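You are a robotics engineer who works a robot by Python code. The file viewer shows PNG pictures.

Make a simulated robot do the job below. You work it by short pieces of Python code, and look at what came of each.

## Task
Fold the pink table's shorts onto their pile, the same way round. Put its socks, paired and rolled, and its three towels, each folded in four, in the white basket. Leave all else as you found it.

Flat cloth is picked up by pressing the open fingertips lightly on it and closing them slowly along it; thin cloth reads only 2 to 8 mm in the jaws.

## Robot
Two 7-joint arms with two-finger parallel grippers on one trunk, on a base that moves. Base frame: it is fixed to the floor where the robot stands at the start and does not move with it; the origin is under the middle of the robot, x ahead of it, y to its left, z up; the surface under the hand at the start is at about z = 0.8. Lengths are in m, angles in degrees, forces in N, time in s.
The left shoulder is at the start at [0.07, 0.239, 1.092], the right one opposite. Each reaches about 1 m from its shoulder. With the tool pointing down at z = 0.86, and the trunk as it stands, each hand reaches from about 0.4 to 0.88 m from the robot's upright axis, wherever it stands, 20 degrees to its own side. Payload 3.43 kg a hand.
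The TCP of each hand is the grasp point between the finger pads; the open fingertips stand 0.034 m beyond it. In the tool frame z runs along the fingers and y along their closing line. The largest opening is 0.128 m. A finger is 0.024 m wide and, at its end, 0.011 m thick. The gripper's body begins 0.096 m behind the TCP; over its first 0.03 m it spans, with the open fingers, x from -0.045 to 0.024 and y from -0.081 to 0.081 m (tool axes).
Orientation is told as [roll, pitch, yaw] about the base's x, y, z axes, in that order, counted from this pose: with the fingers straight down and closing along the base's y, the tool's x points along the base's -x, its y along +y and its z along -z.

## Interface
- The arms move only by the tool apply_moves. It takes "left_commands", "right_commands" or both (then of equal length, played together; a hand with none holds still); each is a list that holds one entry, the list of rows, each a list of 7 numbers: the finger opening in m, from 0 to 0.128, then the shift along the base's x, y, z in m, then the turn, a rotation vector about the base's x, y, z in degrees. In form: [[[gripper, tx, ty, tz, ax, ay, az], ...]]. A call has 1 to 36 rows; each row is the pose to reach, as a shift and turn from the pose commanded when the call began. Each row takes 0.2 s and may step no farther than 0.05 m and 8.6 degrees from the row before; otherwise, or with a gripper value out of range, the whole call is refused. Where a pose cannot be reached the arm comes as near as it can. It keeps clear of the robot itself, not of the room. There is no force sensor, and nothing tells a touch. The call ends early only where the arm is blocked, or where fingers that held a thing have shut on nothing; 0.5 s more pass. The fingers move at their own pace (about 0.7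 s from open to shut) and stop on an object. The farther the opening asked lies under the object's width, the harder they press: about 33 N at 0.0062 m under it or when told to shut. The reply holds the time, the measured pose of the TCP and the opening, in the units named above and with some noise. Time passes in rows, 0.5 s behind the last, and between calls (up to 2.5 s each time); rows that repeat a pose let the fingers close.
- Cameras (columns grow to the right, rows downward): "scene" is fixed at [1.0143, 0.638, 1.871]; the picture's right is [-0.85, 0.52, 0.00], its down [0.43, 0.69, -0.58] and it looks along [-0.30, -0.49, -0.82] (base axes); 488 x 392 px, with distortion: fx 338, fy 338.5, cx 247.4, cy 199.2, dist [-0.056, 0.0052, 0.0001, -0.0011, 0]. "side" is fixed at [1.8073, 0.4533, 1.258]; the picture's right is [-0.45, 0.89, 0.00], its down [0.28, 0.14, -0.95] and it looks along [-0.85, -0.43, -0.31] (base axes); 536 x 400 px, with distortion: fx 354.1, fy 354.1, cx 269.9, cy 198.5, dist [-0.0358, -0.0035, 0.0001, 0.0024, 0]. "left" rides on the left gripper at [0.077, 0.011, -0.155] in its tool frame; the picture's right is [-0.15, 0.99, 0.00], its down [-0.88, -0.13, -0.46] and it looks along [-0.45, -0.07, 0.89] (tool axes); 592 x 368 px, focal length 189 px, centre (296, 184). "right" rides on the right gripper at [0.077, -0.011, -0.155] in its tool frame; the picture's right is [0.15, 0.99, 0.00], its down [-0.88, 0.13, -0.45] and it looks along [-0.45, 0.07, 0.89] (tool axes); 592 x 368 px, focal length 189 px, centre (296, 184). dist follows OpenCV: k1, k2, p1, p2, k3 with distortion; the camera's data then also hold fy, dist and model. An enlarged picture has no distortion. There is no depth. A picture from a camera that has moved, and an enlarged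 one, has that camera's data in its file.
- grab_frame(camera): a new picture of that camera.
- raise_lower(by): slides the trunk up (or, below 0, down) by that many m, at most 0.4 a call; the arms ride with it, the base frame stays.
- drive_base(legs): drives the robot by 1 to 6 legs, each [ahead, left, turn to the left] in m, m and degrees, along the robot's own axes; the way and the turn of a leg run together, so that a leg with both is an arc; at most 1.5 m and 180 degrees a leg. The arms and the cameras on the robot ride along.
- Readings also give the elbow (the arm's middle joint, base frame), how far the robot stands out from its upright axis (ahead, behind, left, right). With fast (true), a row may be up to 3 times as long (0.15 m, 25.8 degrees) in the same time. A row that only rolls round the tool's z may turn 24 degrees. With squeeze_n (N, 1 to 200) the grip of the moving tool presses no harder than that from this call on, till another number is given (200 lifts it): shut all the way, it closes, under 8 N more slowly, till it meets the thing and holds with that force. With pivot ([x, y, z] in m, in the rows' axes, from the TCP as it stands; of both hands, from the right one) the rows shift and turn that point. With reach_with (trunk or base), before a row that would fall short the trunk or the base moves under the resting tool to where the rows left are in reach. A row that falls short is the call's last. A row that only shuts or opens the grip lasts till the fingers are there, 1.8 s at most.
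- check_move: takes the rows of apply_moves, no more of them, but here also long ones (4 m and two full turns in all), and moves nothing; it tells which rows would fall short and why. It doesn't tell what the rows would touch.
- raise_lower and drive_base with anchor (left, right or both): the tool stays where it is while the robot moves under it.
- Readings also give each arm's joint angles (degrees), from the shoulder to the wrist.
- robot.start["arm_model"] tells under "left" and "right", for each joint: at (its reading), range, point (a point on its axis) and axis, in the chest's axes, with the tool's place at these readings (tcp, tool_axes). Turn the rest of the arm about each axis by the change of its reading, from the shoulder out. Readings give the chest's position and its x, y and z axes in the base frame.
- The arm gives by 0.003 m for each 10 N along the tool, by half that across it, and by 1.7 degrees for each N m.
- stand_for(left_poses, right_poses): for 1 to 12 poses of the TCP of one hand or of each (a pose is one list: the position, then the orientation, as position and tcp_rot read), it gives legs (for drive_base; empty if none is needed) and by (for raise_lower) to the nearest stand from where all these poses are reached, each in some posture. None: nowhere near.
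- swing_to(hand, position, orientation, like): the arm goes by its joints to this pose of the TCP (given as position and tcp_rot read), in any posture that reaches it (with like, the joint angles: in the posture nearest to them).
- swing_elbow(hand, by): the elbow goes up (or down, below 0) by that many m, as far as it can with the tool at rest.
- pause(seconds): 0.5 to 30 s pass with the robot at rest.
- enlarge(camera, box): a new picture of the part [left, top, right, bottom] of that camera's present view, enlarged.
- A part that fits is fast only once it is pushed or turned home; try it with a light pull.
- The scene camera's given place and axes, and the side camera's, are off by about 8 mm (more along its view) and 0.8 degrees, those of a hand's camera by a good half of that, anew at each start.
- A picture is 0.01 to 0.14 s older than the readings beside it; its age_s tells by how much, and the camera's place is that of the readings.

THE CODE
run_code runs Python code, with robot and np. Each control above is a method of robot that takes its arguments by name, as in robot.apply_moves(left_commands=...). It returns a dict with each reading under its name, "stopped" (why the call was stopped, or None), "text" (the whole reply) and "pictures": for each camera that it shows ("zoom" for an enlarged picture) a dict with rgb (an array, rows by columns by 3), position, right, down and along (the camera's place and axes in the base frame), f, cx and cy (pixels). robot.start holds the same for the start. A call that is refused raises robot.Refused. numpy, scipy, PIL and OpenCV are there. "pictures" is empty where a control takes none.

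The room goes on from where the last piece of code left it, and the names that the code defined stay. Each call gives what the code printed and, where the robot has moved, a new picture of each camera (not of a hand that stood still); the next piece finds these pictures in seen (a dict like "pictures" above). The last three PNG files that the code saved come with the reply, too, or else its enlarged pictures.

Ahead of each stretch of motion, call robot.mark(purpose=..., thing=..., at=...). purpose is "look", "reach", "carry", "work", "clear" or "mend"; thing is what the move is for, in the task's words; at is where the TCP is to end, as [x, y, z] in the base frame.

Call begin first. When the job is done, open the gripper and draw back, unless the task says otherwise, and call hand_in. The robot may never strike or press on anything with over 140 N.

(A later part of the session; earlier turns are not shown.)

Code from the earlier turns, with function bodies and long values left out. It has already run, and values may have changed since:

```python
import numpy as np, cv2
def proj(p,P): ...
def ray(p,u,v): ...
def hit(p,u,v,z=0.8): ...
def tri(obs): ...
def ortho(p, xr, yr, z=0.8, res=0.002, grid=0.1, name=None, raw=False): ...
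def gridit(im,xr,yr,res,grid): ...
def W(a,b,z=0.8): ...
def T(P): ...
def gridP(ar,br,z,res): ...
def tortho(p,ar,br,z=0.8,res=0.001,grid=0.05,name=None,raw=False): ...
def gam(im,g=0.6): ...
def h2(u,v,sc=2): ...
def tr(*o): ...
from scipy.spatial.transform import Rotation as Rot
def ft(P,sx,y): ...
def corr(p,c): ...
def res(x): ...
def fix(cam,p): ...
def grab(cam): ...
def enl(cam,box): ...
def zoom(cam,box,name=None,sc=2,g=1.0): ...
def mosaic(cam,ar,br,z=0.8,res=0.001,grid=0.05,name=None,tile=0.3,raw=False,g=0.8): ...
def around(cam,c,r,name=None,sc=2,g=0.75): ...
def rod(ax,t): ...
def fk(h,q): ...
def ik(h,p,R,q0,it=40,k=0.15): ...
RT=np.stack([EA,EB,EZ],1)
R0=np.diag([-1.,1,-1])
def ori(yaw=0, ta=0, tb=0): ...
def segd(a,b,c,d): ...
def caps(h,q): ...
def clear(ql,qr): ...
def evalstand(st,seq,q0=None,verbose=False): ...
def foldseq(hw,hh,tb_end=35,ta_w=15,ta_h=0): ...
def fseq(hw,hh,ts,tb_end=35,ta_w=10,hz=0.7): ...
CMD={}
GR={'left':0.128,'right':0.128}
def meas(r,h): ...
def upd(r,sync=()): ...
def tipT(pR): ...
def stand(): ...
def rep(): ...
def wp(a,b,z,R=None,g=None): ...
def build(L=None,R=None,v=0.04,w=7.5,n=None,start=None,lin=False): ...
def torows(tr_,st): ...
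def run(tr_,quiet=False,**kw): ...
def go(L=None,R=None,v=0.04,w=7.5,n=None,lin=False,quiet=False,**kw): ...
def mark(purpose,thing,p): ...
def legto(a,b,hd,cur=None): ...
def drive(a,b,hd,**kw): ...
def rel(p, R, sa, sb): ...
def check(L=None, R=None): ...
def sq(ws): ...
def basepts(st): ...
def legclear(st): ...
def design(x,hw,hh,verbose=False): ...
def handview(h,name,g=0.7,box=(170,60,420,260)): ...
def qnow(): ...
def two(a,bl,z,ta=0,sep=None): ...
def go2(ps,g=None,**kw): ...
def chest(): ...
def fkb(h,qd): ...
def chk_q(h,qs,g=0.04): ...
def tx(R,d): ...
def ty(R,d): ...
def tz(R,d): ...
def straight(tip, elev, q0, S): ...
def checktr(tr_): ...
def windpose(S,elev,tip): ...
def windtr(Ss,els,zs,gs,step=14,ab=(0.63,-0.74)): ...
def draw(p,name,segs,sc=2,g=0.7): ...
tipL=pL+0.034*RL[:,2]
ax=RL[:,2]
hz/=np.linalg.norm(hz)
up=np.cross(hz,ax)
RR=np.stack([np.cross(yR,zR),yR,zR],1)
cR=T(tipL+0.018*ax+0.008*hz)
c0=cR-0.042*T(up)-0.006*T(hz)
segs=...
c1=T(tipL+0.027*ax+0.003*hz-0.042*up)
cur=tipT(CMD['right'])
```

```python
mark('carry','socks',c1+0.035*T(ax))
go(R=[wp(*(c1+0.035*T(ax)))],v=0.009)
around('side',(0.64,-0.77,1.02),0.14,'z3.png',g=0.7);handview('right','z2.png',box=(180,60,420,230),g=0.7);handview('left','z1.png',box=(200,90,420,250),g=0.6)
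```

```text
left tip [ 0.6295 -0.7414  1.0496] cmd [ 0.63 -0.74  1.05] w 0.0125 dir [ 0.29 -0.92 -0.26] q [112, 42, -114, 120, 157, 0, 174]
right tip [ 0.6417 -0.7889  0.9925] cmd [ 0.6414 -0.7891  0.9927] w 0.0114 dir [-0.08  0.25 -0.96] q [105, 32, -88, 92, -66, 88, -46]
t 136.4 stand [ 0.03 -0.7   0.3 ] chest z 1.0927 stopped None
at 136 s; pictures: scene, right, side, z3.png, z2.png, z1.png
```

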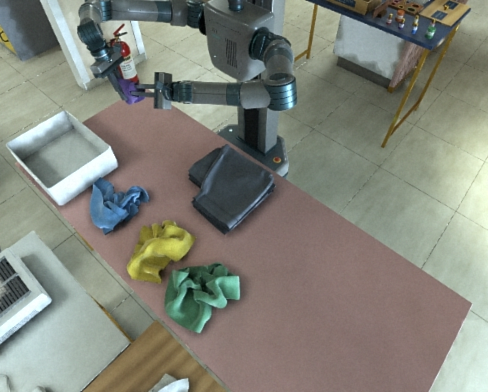

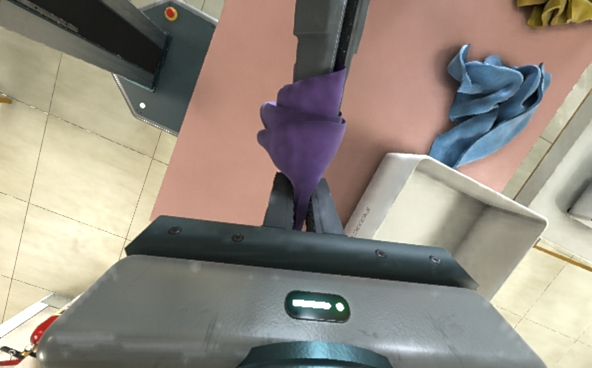

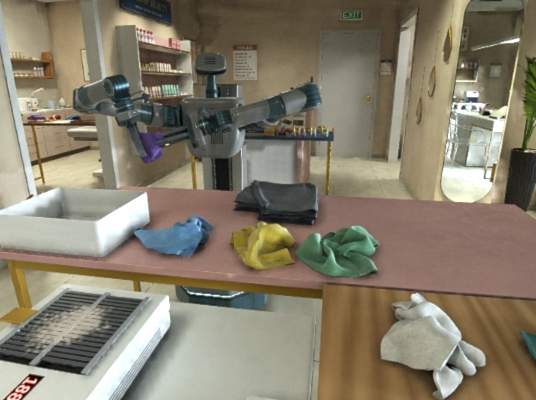

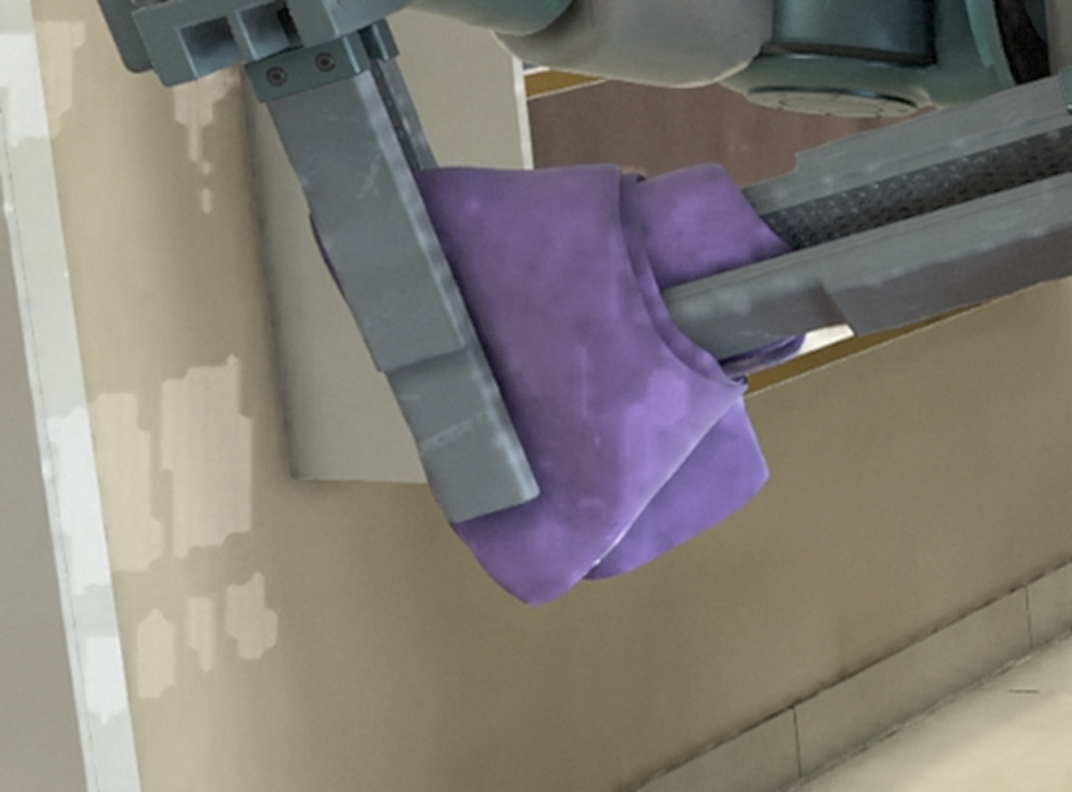

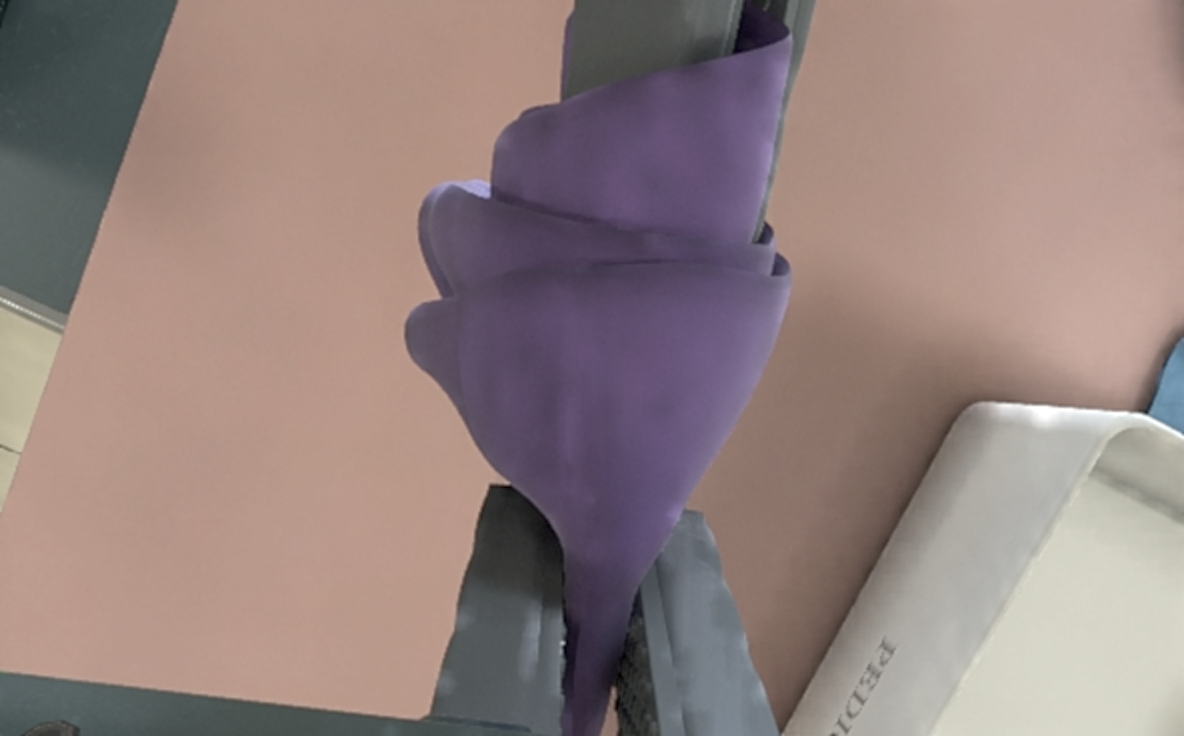

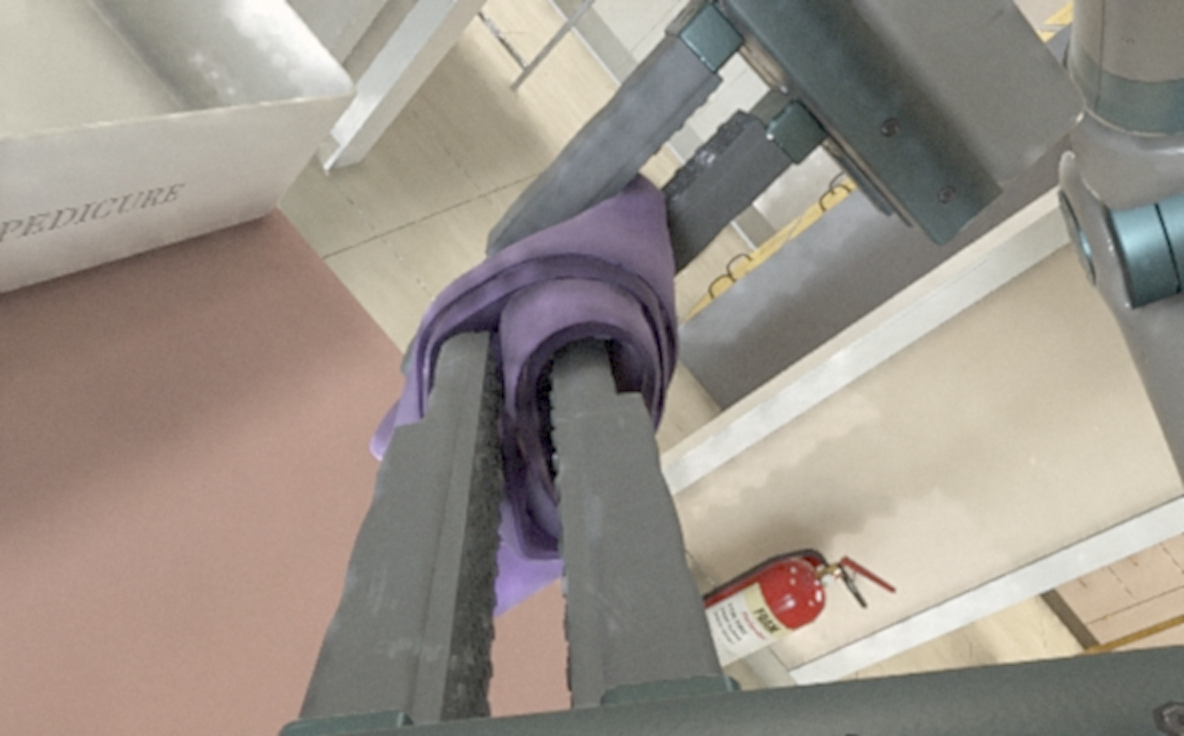

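```python
Rp1=ori(-180,0,-25);Rp2=ori(-180,0,-48)
B=(0.15,-0.72,0)
c2_=c1+0.085*T(ax)
hov=rel((0.92,-0.95,0.975),Rp1,B,stand())
tr_=build(R=[wp(*c2_),wp(0.72,-0.88,0.98,ori(-110,0,0)),wp(*hov[0],hov[1])],v=[0.015,0.035,0.035],w=8.3); print(checktr(tr_))
print(check(R=[(None,(0.72,-0.88,0.98),ori(-110,0,0)),(B,(0.92,-0.95,0.975),Rp1),(B,(0.93,-0.988,0.83),Rp2),(B,(0.89,-0.98,0.84),Rp2),(B,(0.89,-0.93,0.97),Rp1)]))
print(evalstand(B+(1.09,),sq([dict(right=((0.92,-0.95,0.975),Rp1)),dict(right=((0.93,-0.988,0.83),Rp2))]),qnow(),True))
```

```text
every row is in reach
every row is in reach
[0.] 1 [[110, 9, -119, 48, -79, 99, 32]]
[0.] 1 [[95, 1, -129, 41, -94, 98, 37]]
(np.float64(0.0), 1, 16)
at 136 s; pictures: scene, side
```

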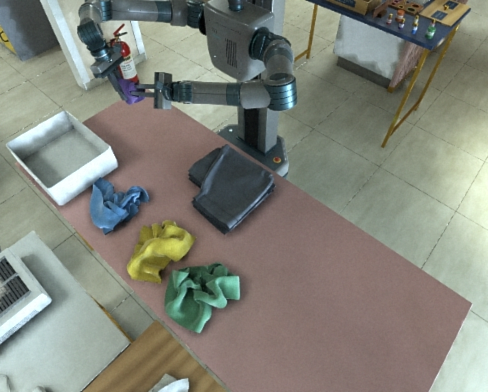

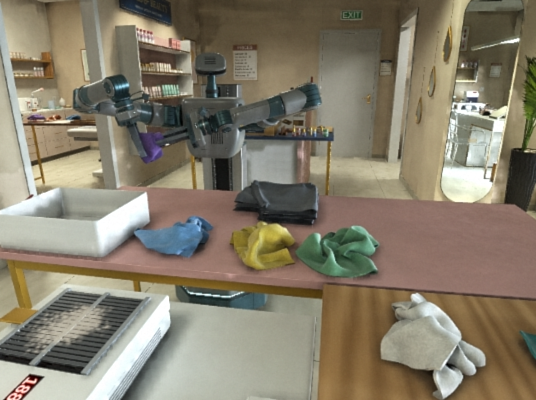

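```python
def swing(h,tip,Rm,like):
    Rb=RT@Rm; p=RT@np.array(tip)-0.034*Rb[:,2]
    r=robot.swing_to(hand=h,position=[float(x) for x in p],orientation=[float(x) for x in Rot.from_matrix(Rb@R0.T).as_euler('xyz',degrees=True)],like=[float(x) for x in like])
    upd(r); CMD[h]=(p,Rb) if not r['stopped'] else meas(r,h); rep(); return r
mark('carry','socks',(0.92,-0.95,0.975))
run(tr_,quiet=True)
mark('clear','socks',(0.6,-0.48,0.99))
swing('left',(0.6,-0.48,0.99),ori(0),[104,40,-90,103,-78,95,-100])
mark('carry','socks',(0.92,-0.95,0.975))
drive(*B)
around('side',(0.92,-0.93,0.93),0.2,'z3.png',g=0.7)
tortho(grab('right'),(0.78,1.14),(-1.08,-0.66),z=0.805,res=0.0006,grid=0.02,name='z1.png')
tortho(grab('right'),(0.78,1.14),(-1.08,-0.66),z=0.91,res=0.0006,grid=0.02,name='z2.png')
```

```text
left tip [ 0.6001 -0.4798  0.9896] cmd [ 0.6  -0.48  0.99] w 0.0125 dir [-0.  0. -1.] q [119, 41, -104, 105, -68, 90, -119]
right tip [ 0.8008 -0.9263  0.9747] cmd [ 0.801  -0.9261  0.975 ] w 0.0109 dir [ 0.   -0.42 -0.91] q [110, 12, -114, 53, -83, 102, 35]
t 148.8 stand [ 0.03 -0.7   0.3 ] chest z 1.0925 stopped None
left tip [ 0.7188 -0.5015  0.9905] cmd [ 0.7188 -0.5015  0.9905] w 0.0125 dir [ 0.  0. -1.] q [119, 41, -104, 105, -68, 90, -119]
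right tip [ 0.9182 -0.9489  0.9755] cmd [ 0.9182 -0.9489  0.9755] w 0.0109 dir [ 0.   -0.42 -0.91] q [110, 12, -114, 53, -83, 102, 35]
t 151.0 stand [ 0.15  -0.716  0.1  ] chest z 1.0926 stopped None
at 152 s; pictures: scene, right, left, side, z3.png, z1.png, z2.png
```

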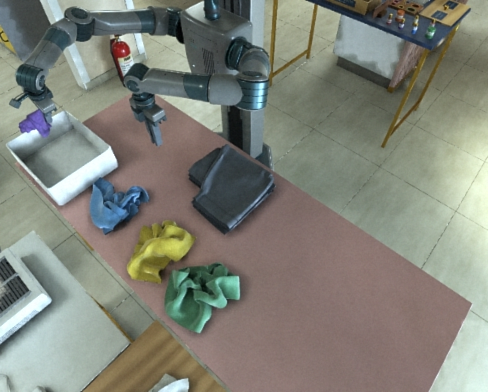

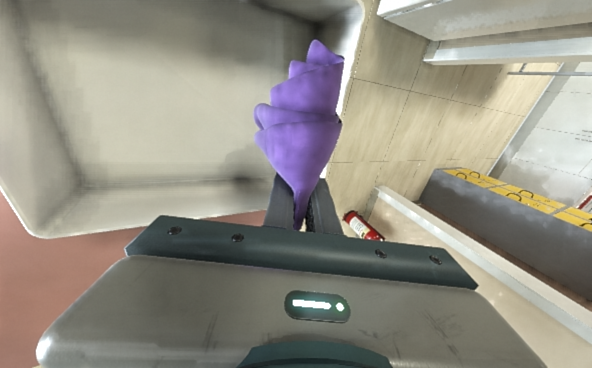

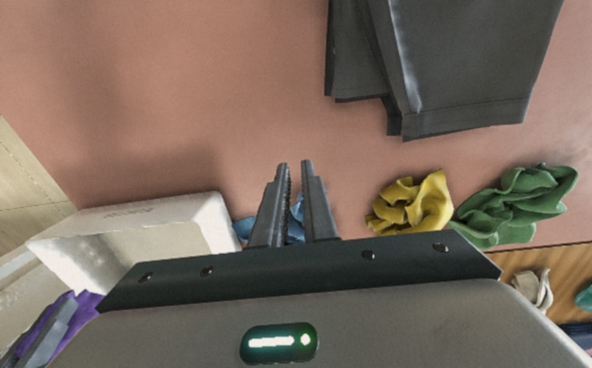

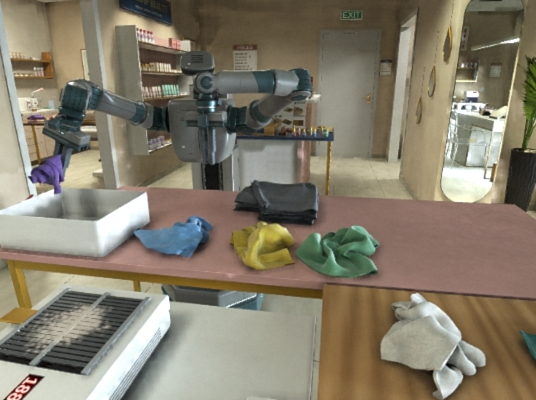

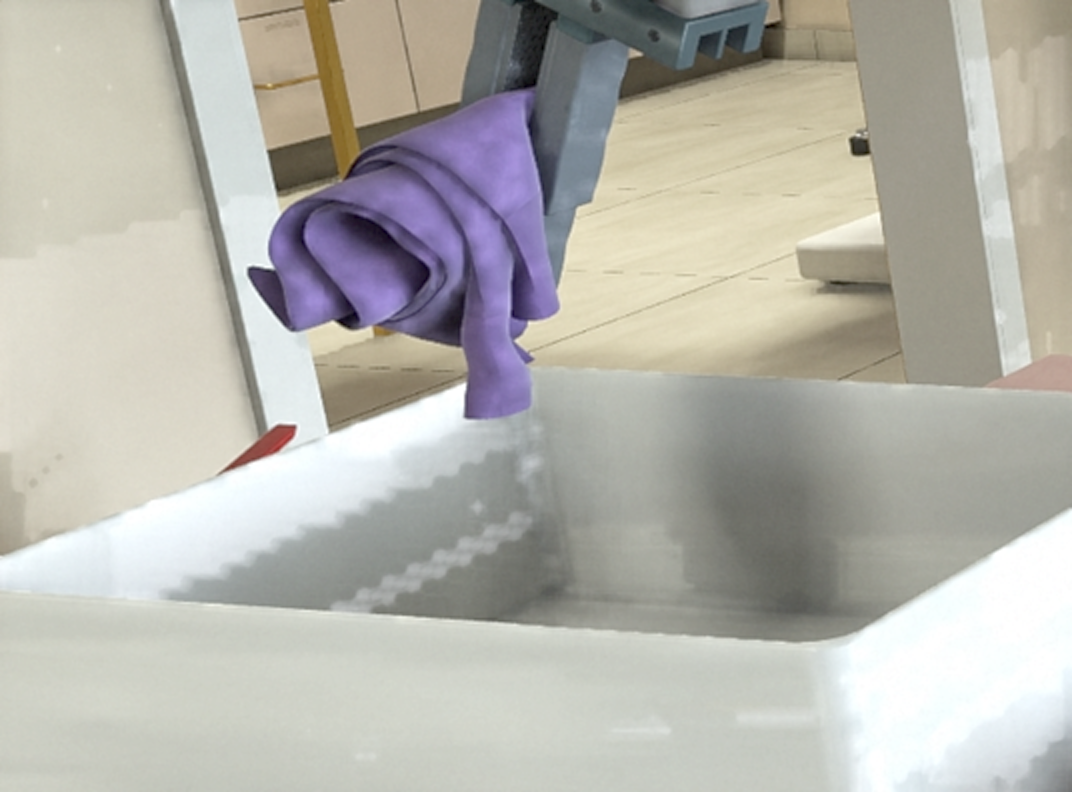

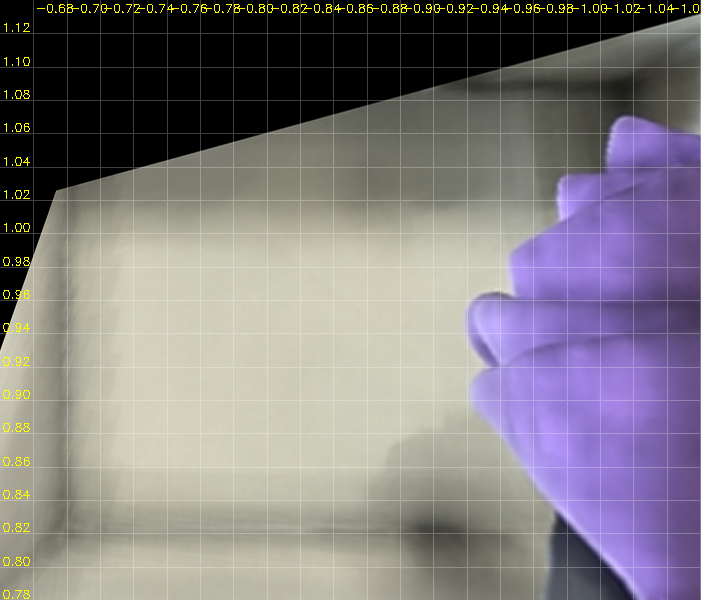

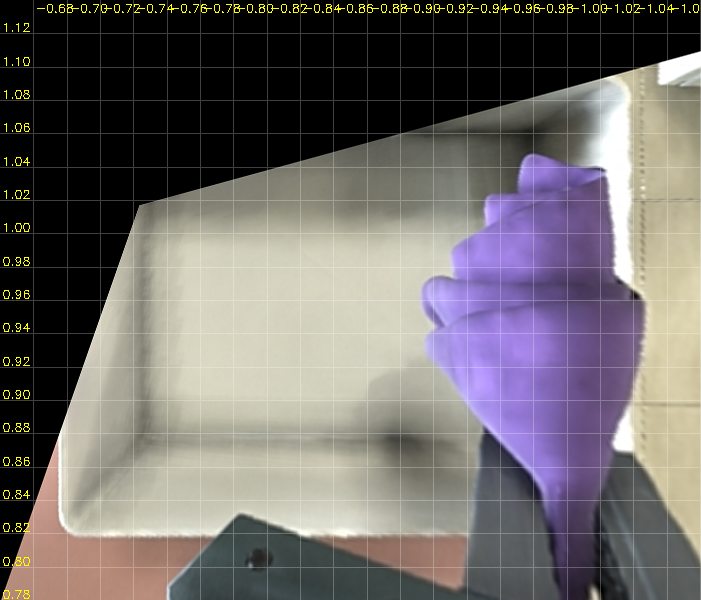

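```python
zs=around('side',(0.95,-0.96,0.97),0.1,'z3.png',g=0.7); zc=around('scene',(0.96,-0.96,0.98),0.1,'z2.png',g=0.7); zr=zoom('right',(220,20,400,200),'z1.png',g=0.7)
```

```text
at 152 s; pictures: z3.png, z2.png, z1.png
```

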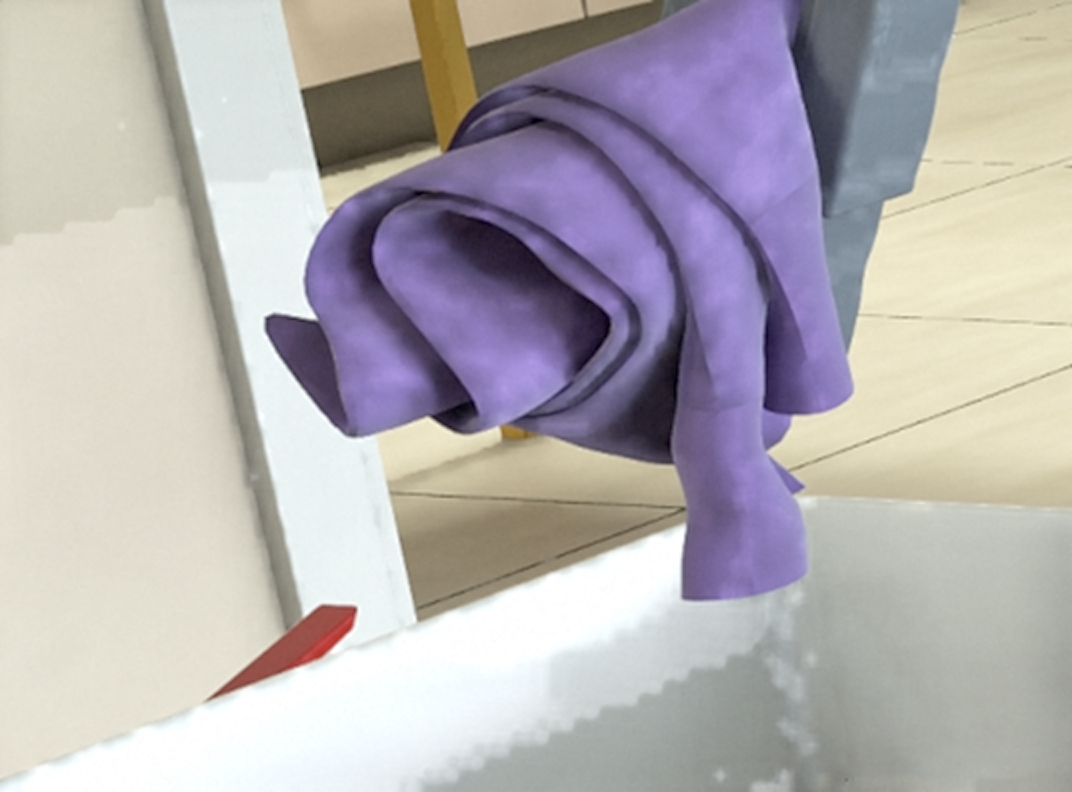

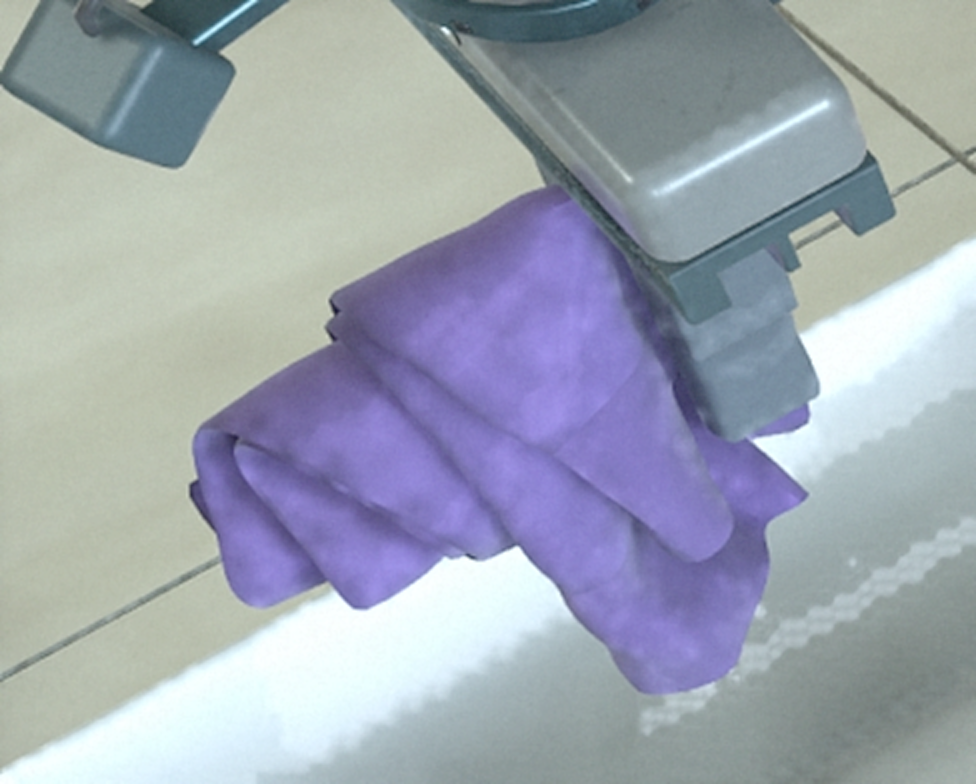

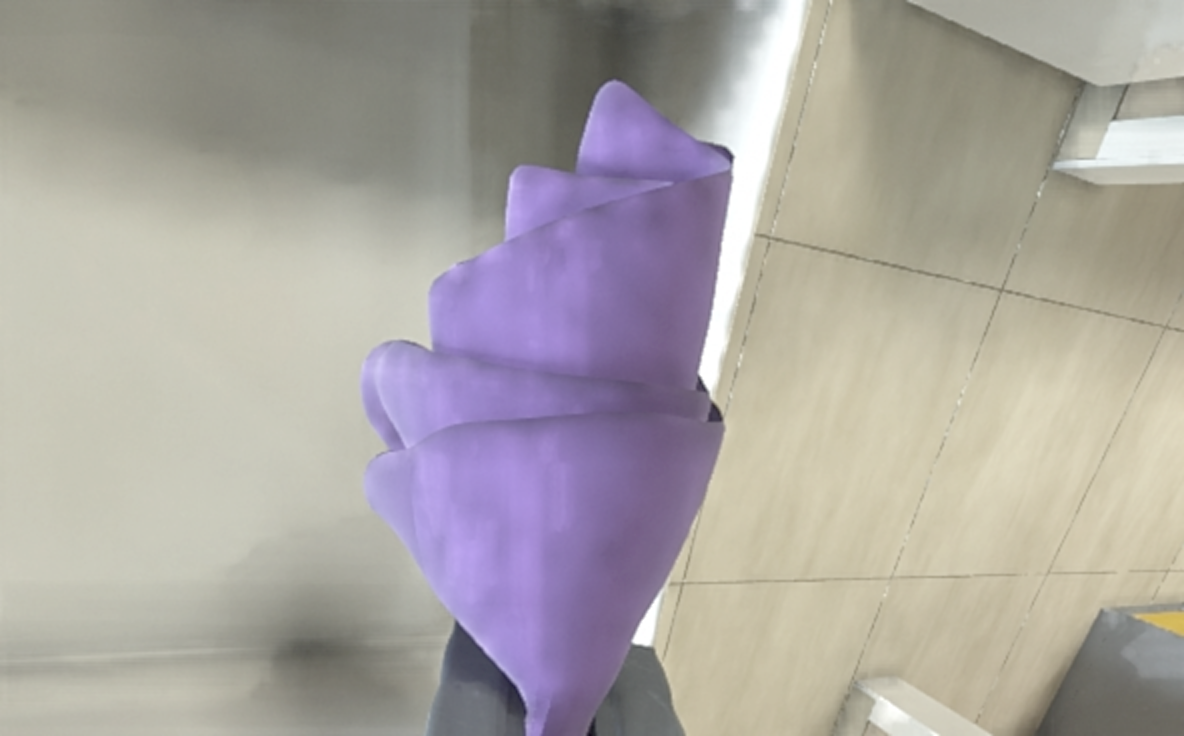

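```python
print('toe',tr((zs,*h2(352,435)),(zc,*h2(255,606)),(zr,*h2(614,80))))
print('toe2',tr((zs,*h2(266,318)),(zc,*h2(191,487)),(zr,*h2(732,156))))
print('tail',tr((zs,*h2(730,598)),(zc,*h2(665,693))))
print('tail corner',tr((zs,*h2(805,488)),(zc,*h2(808,495))))
print('core top',tr((zs,*h2(345,200)),(zc,*h2(205,428))))
print('outer edge',tr((zs,*h2(490,95)),(zc,*h2(333,303))))
```

```text
toe (array([ 1.0273, -0.9335,  0.9871]), array([ 8.9,  5.6, 14. ]))
toe2 (array([ 1.0203, -0.9513,  1.0061]), array([2.9, 4. , 6.1]))
tail (array([ 0.9719, -0.9074,  0.9385]), array([1.1, 0.9]))
tail corner (array([ 0.9194, -0.933 ,  0.9449]), array([0.4, 0.3]))
core top (array([ 1.0132, -0.9337,  1.0272]), array([2.3, 2.1]))
outer edge (array([ 0.9792, -0.9308,  1.0402]), array([1.4, 1.3]))
at 152 s; pictures: none, as the robot has not moved
```

```python
Rp2=ori(-180,8,-42);Rp3=ori(-180,10,-45)
for am in(0.995,0.985,0.975,0.96):
    tr_=build(R=[wp(0.955,-0.995,0.91,ori(-180,5,-35)),wp(am-0.022,-1.014,0.862,Rp2),wp(am-0.015,-0.996,0.83,Rp3),wp(am,-0.995,0.828)],v=[0.03,0.02,0.012,0.008]); txt=checktr(tr_);print(am,txt)
    if 'every row' in txt:break
mark('carry','socks',(am,-0.995,0.828))
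run(tr_)
zc=around('scene',(0.99,-0.96,0.84),0.13,'z2.png',g=0.7); zr=zoom('right',(150,0,450,200),'z1.png',g=0.7)
```

```text
0.995 every row is in reach
left tip [ 0.7193 -0.5015  0.99  ] cmd [ 0.7188 -0.5015  0.9905] w 0.0125 dir [ 0.  0. -1.] q [119, 41, -104, 105, -68, 90, -119]
right tip [ 0.9957 -0.9947  0.8271] cmd [ 0.995 -0.995  0.828] w 0.0107 dir [ 0.15 -0.7  -0.7 ] q [94, 1, -126, 36, -102, 89, 36]
t 154.9 stand [ 0.15  -0.716  0.1  ] chest z 1.0926 stopped None
at 156 s; pictures: scene, right, side, z2.png, z1.png
```

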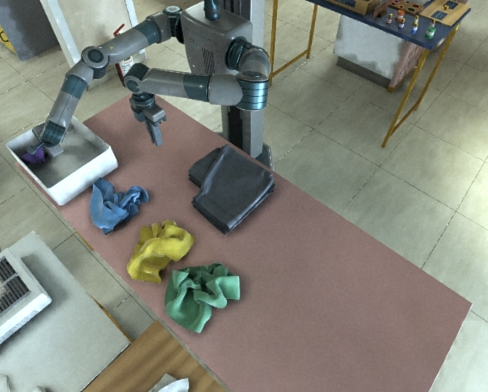

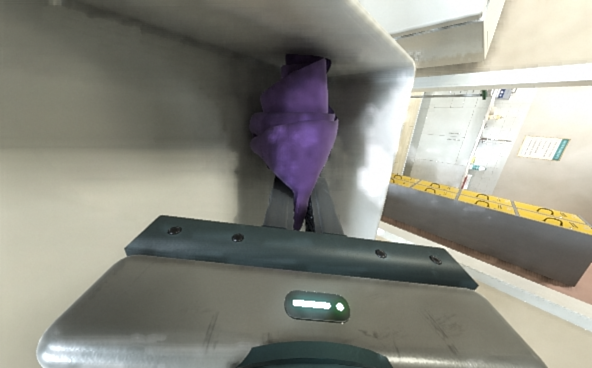

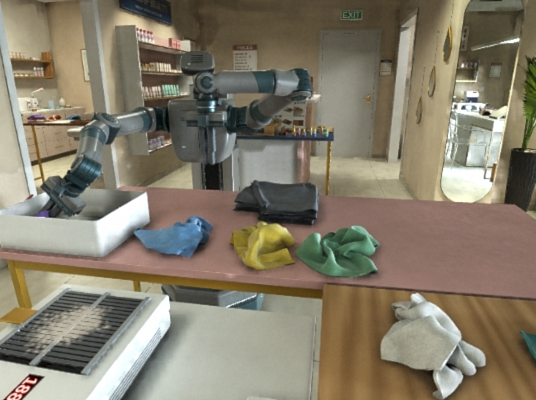

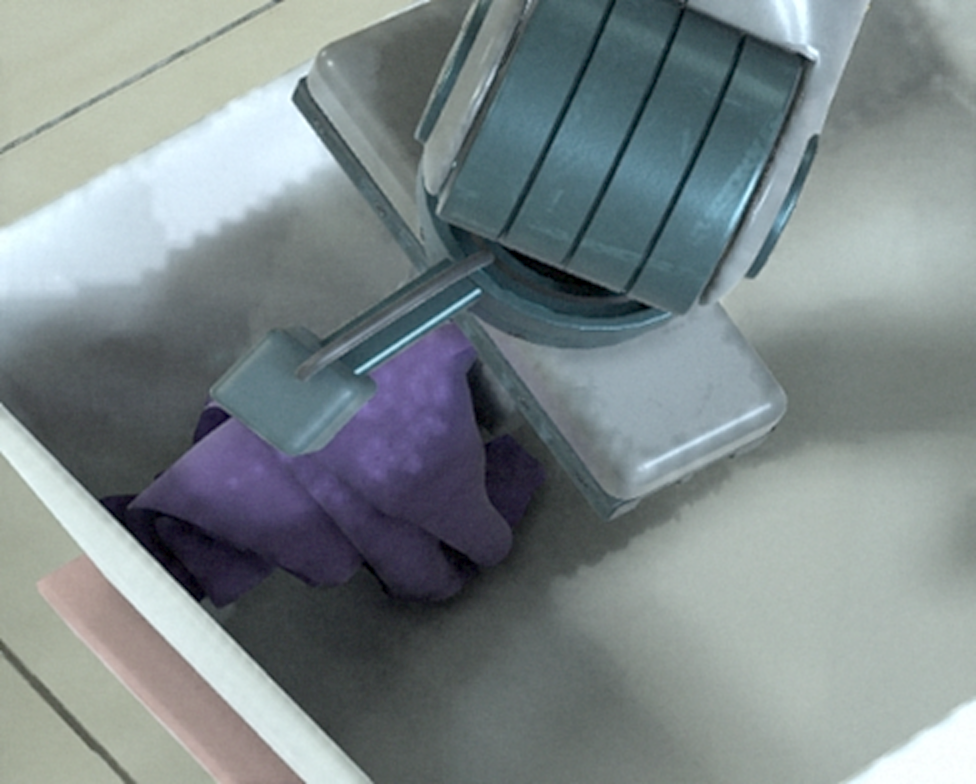

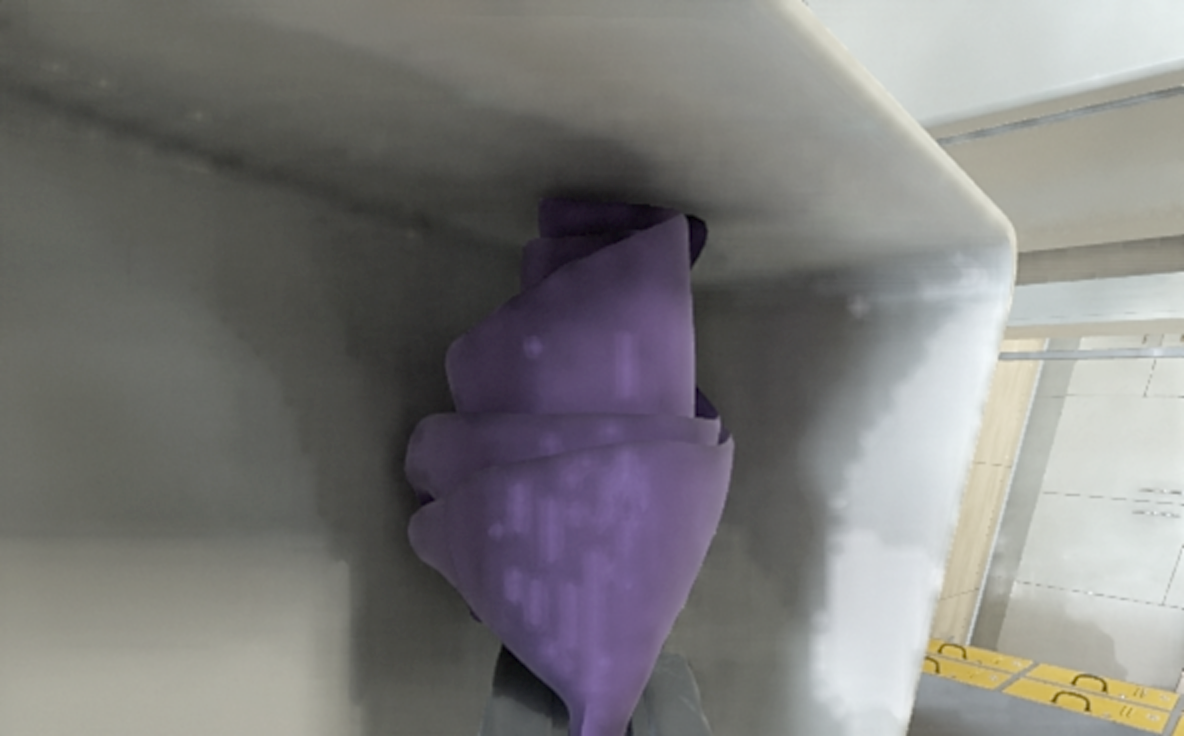

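```python
c=tipT(CMD['right']); Rm=RT.T@CMD['right'][1]
mark('clear','socks',(0.9,-0.93,0.96))
go(R=[wp(*(c+0.004*Rm[:,1]-[0,0,0.001]),g=0.032),wp(*(c+0.004*Rm[:,1]+[-0.045,0,0.0]),g=0.034),wp(0.915,-0.96,0.89,ori(-175,5,-35)),wp(0.89,-0.92,0.96,ori(-160,0,-15))],n=[3,4,2,2])
zc=around('scene',(1.0,-0.96,0.83),0.12,'z2.png',g=0.6); zr=zoom('right',(150,0,450,200),'z1.png',g=0.6)
```

```text
left tip [ 0.7193 -0.5017  0.99  ] cmd [ 0.7188 -0.5015  0.9905] w 0.0125 dir [-0.  0. -1.] q [119, 41, -104, 105, -68, 90, -119]
right tip [ 0.8903 -0.9207  0.9598] cmd [ 0.89 -0.92  0.96] w 0.0349 dir [ 0.   -0.26 -0.97] q [110, 18, -108, 64, -79, 98, 22]
t 159.0 stand [ 0.15  -0.716  0.1  ] chest z 1.0928 stopped None
at 159 s; pictures: scene, right, side, z2.png, z1.png
```

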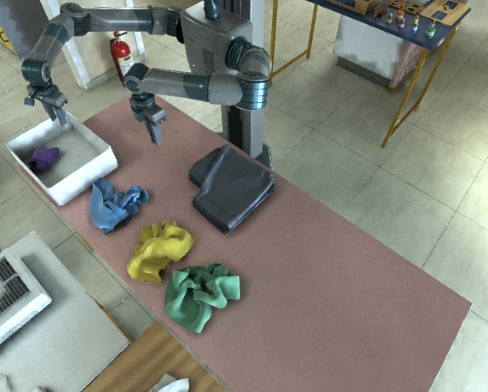

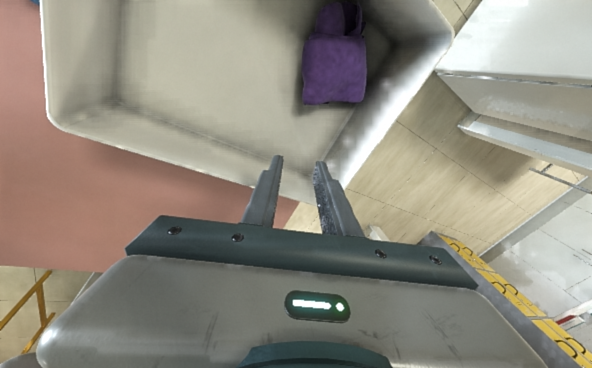

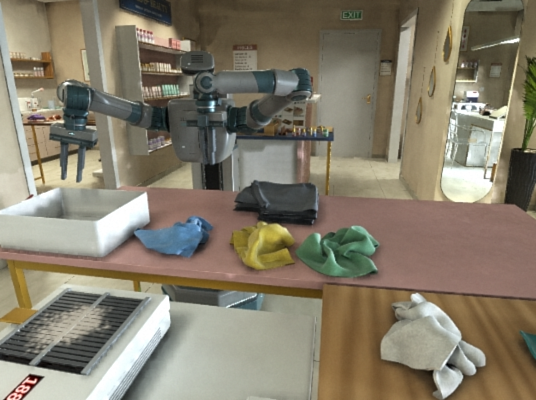

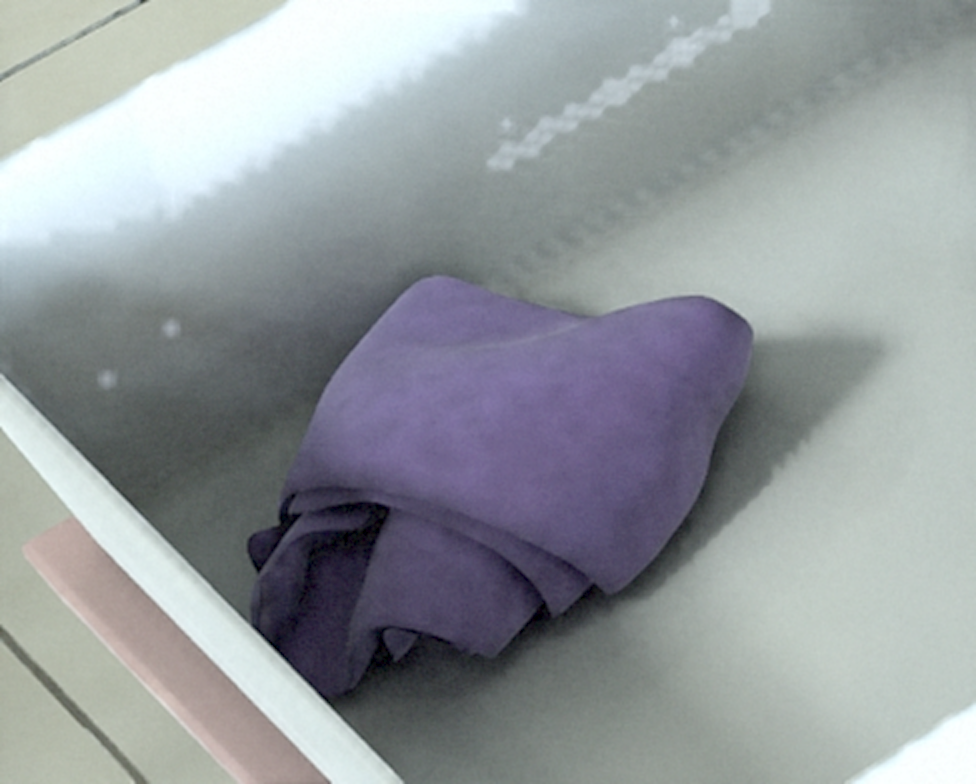

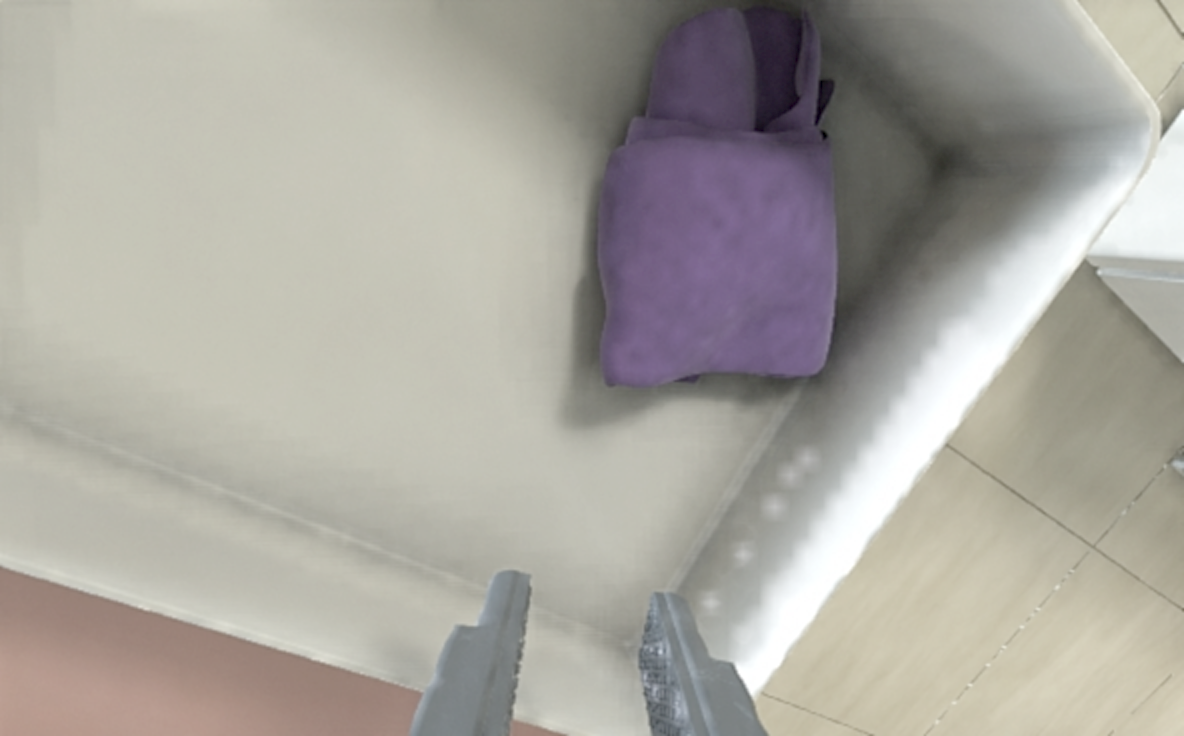

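```python
bc=around('scene',(0.95,-0.56,0.825),0.16,'z1.png',g=0.75); bs=around('side',(0.95,-0.56,0.825),0.15,'z2.png',g=0.75)
im=mosaic('scene',(0.78,1.12),(-0.74,-0.40),z=0.825,res=0.0004,name='z3.png',tile=0.17,g=0.75,grid=0.05)
```

```text
at 159 s; pictures: z1.png, z2.png, z3.png
```

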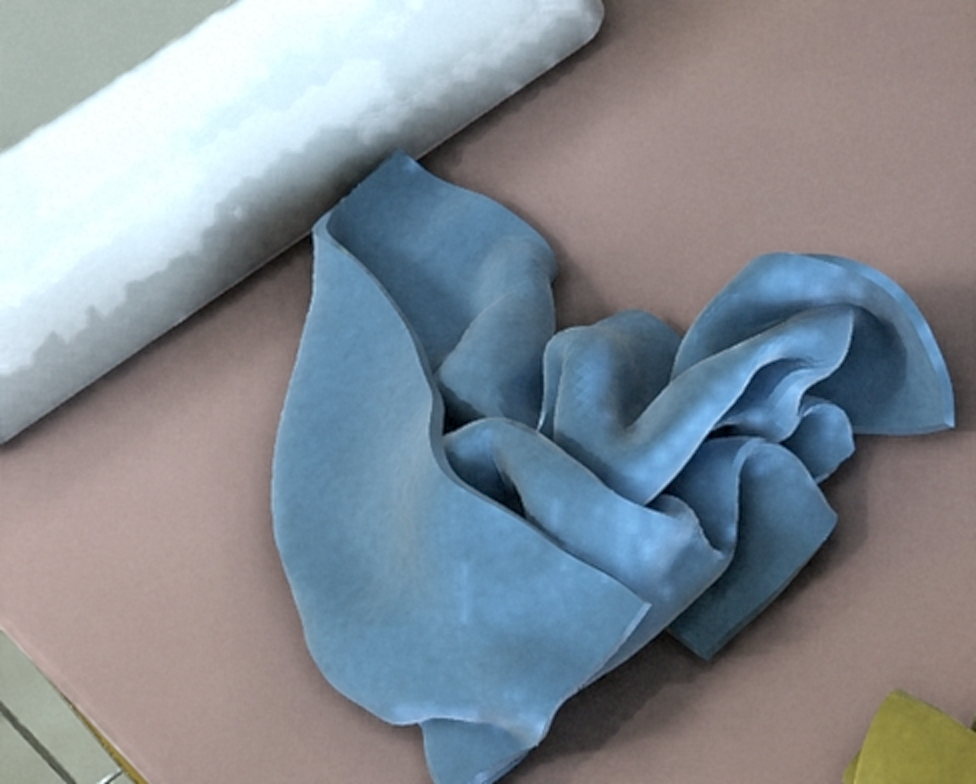

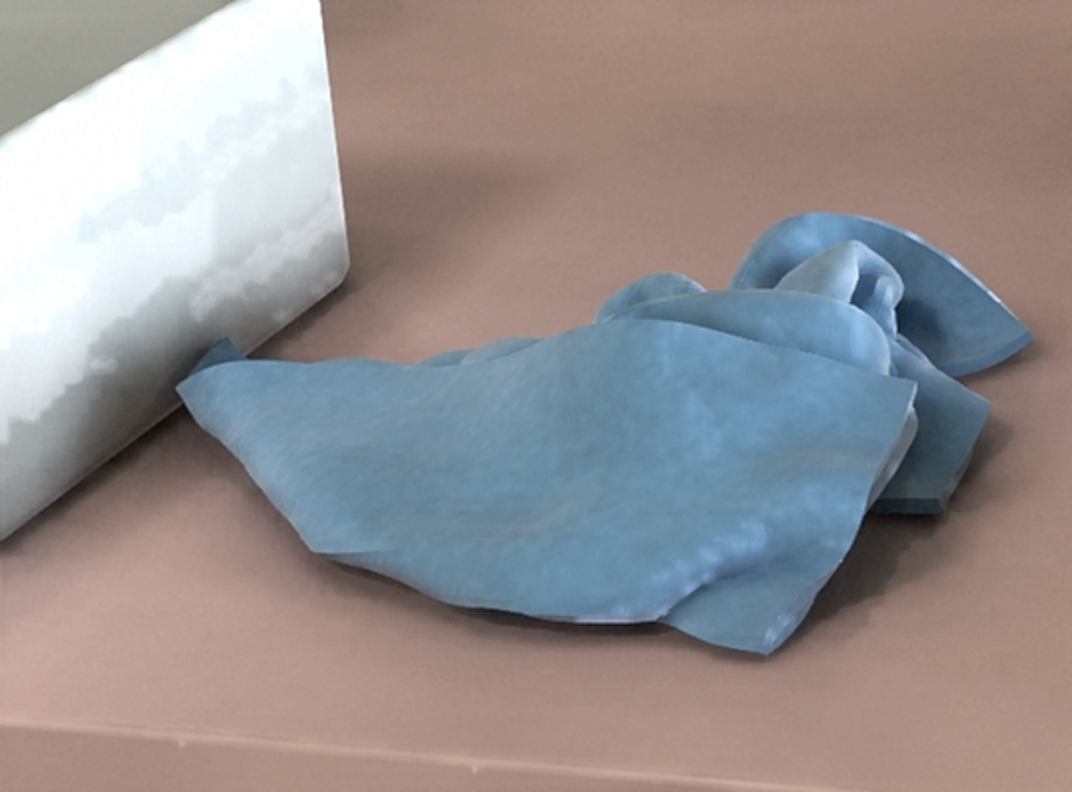

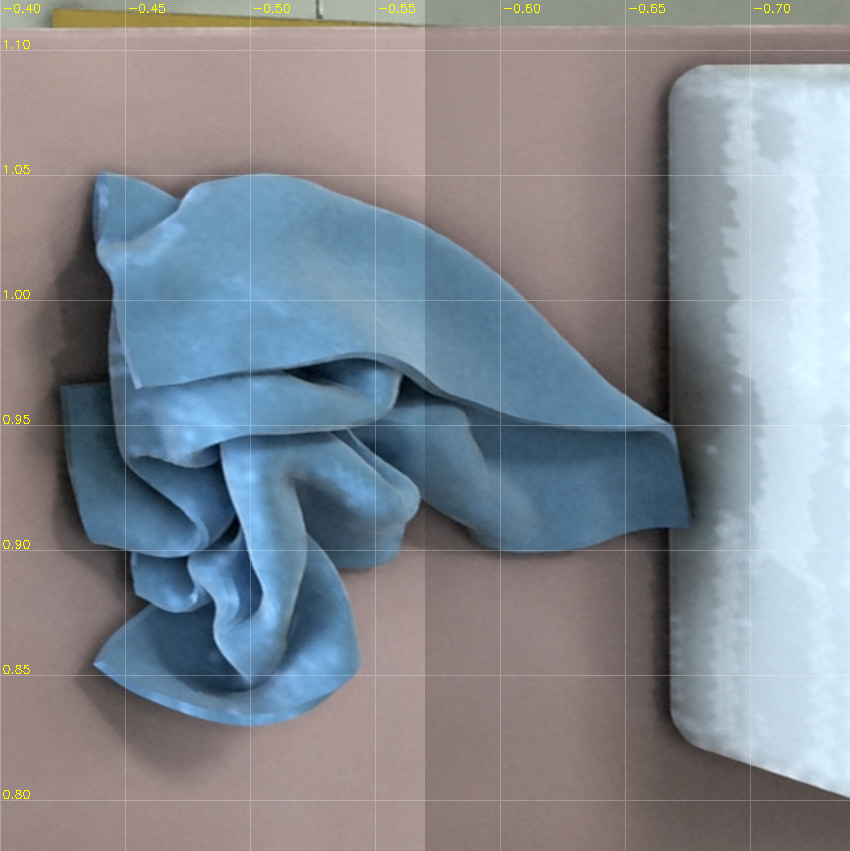

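```python
yc=around('scene',(0.96,-0.27,0.825),0.17,'z1.png',g=0.85); ys=around('side',(0.96,-0.27,0.825),0.15,'z2.png',g=0.85); yl=zoom('left',(350,150,470,250),'z3.png',g=0.8)
```

```text
at 159 s; pictures: z1.png, z2.png, z3.png
```

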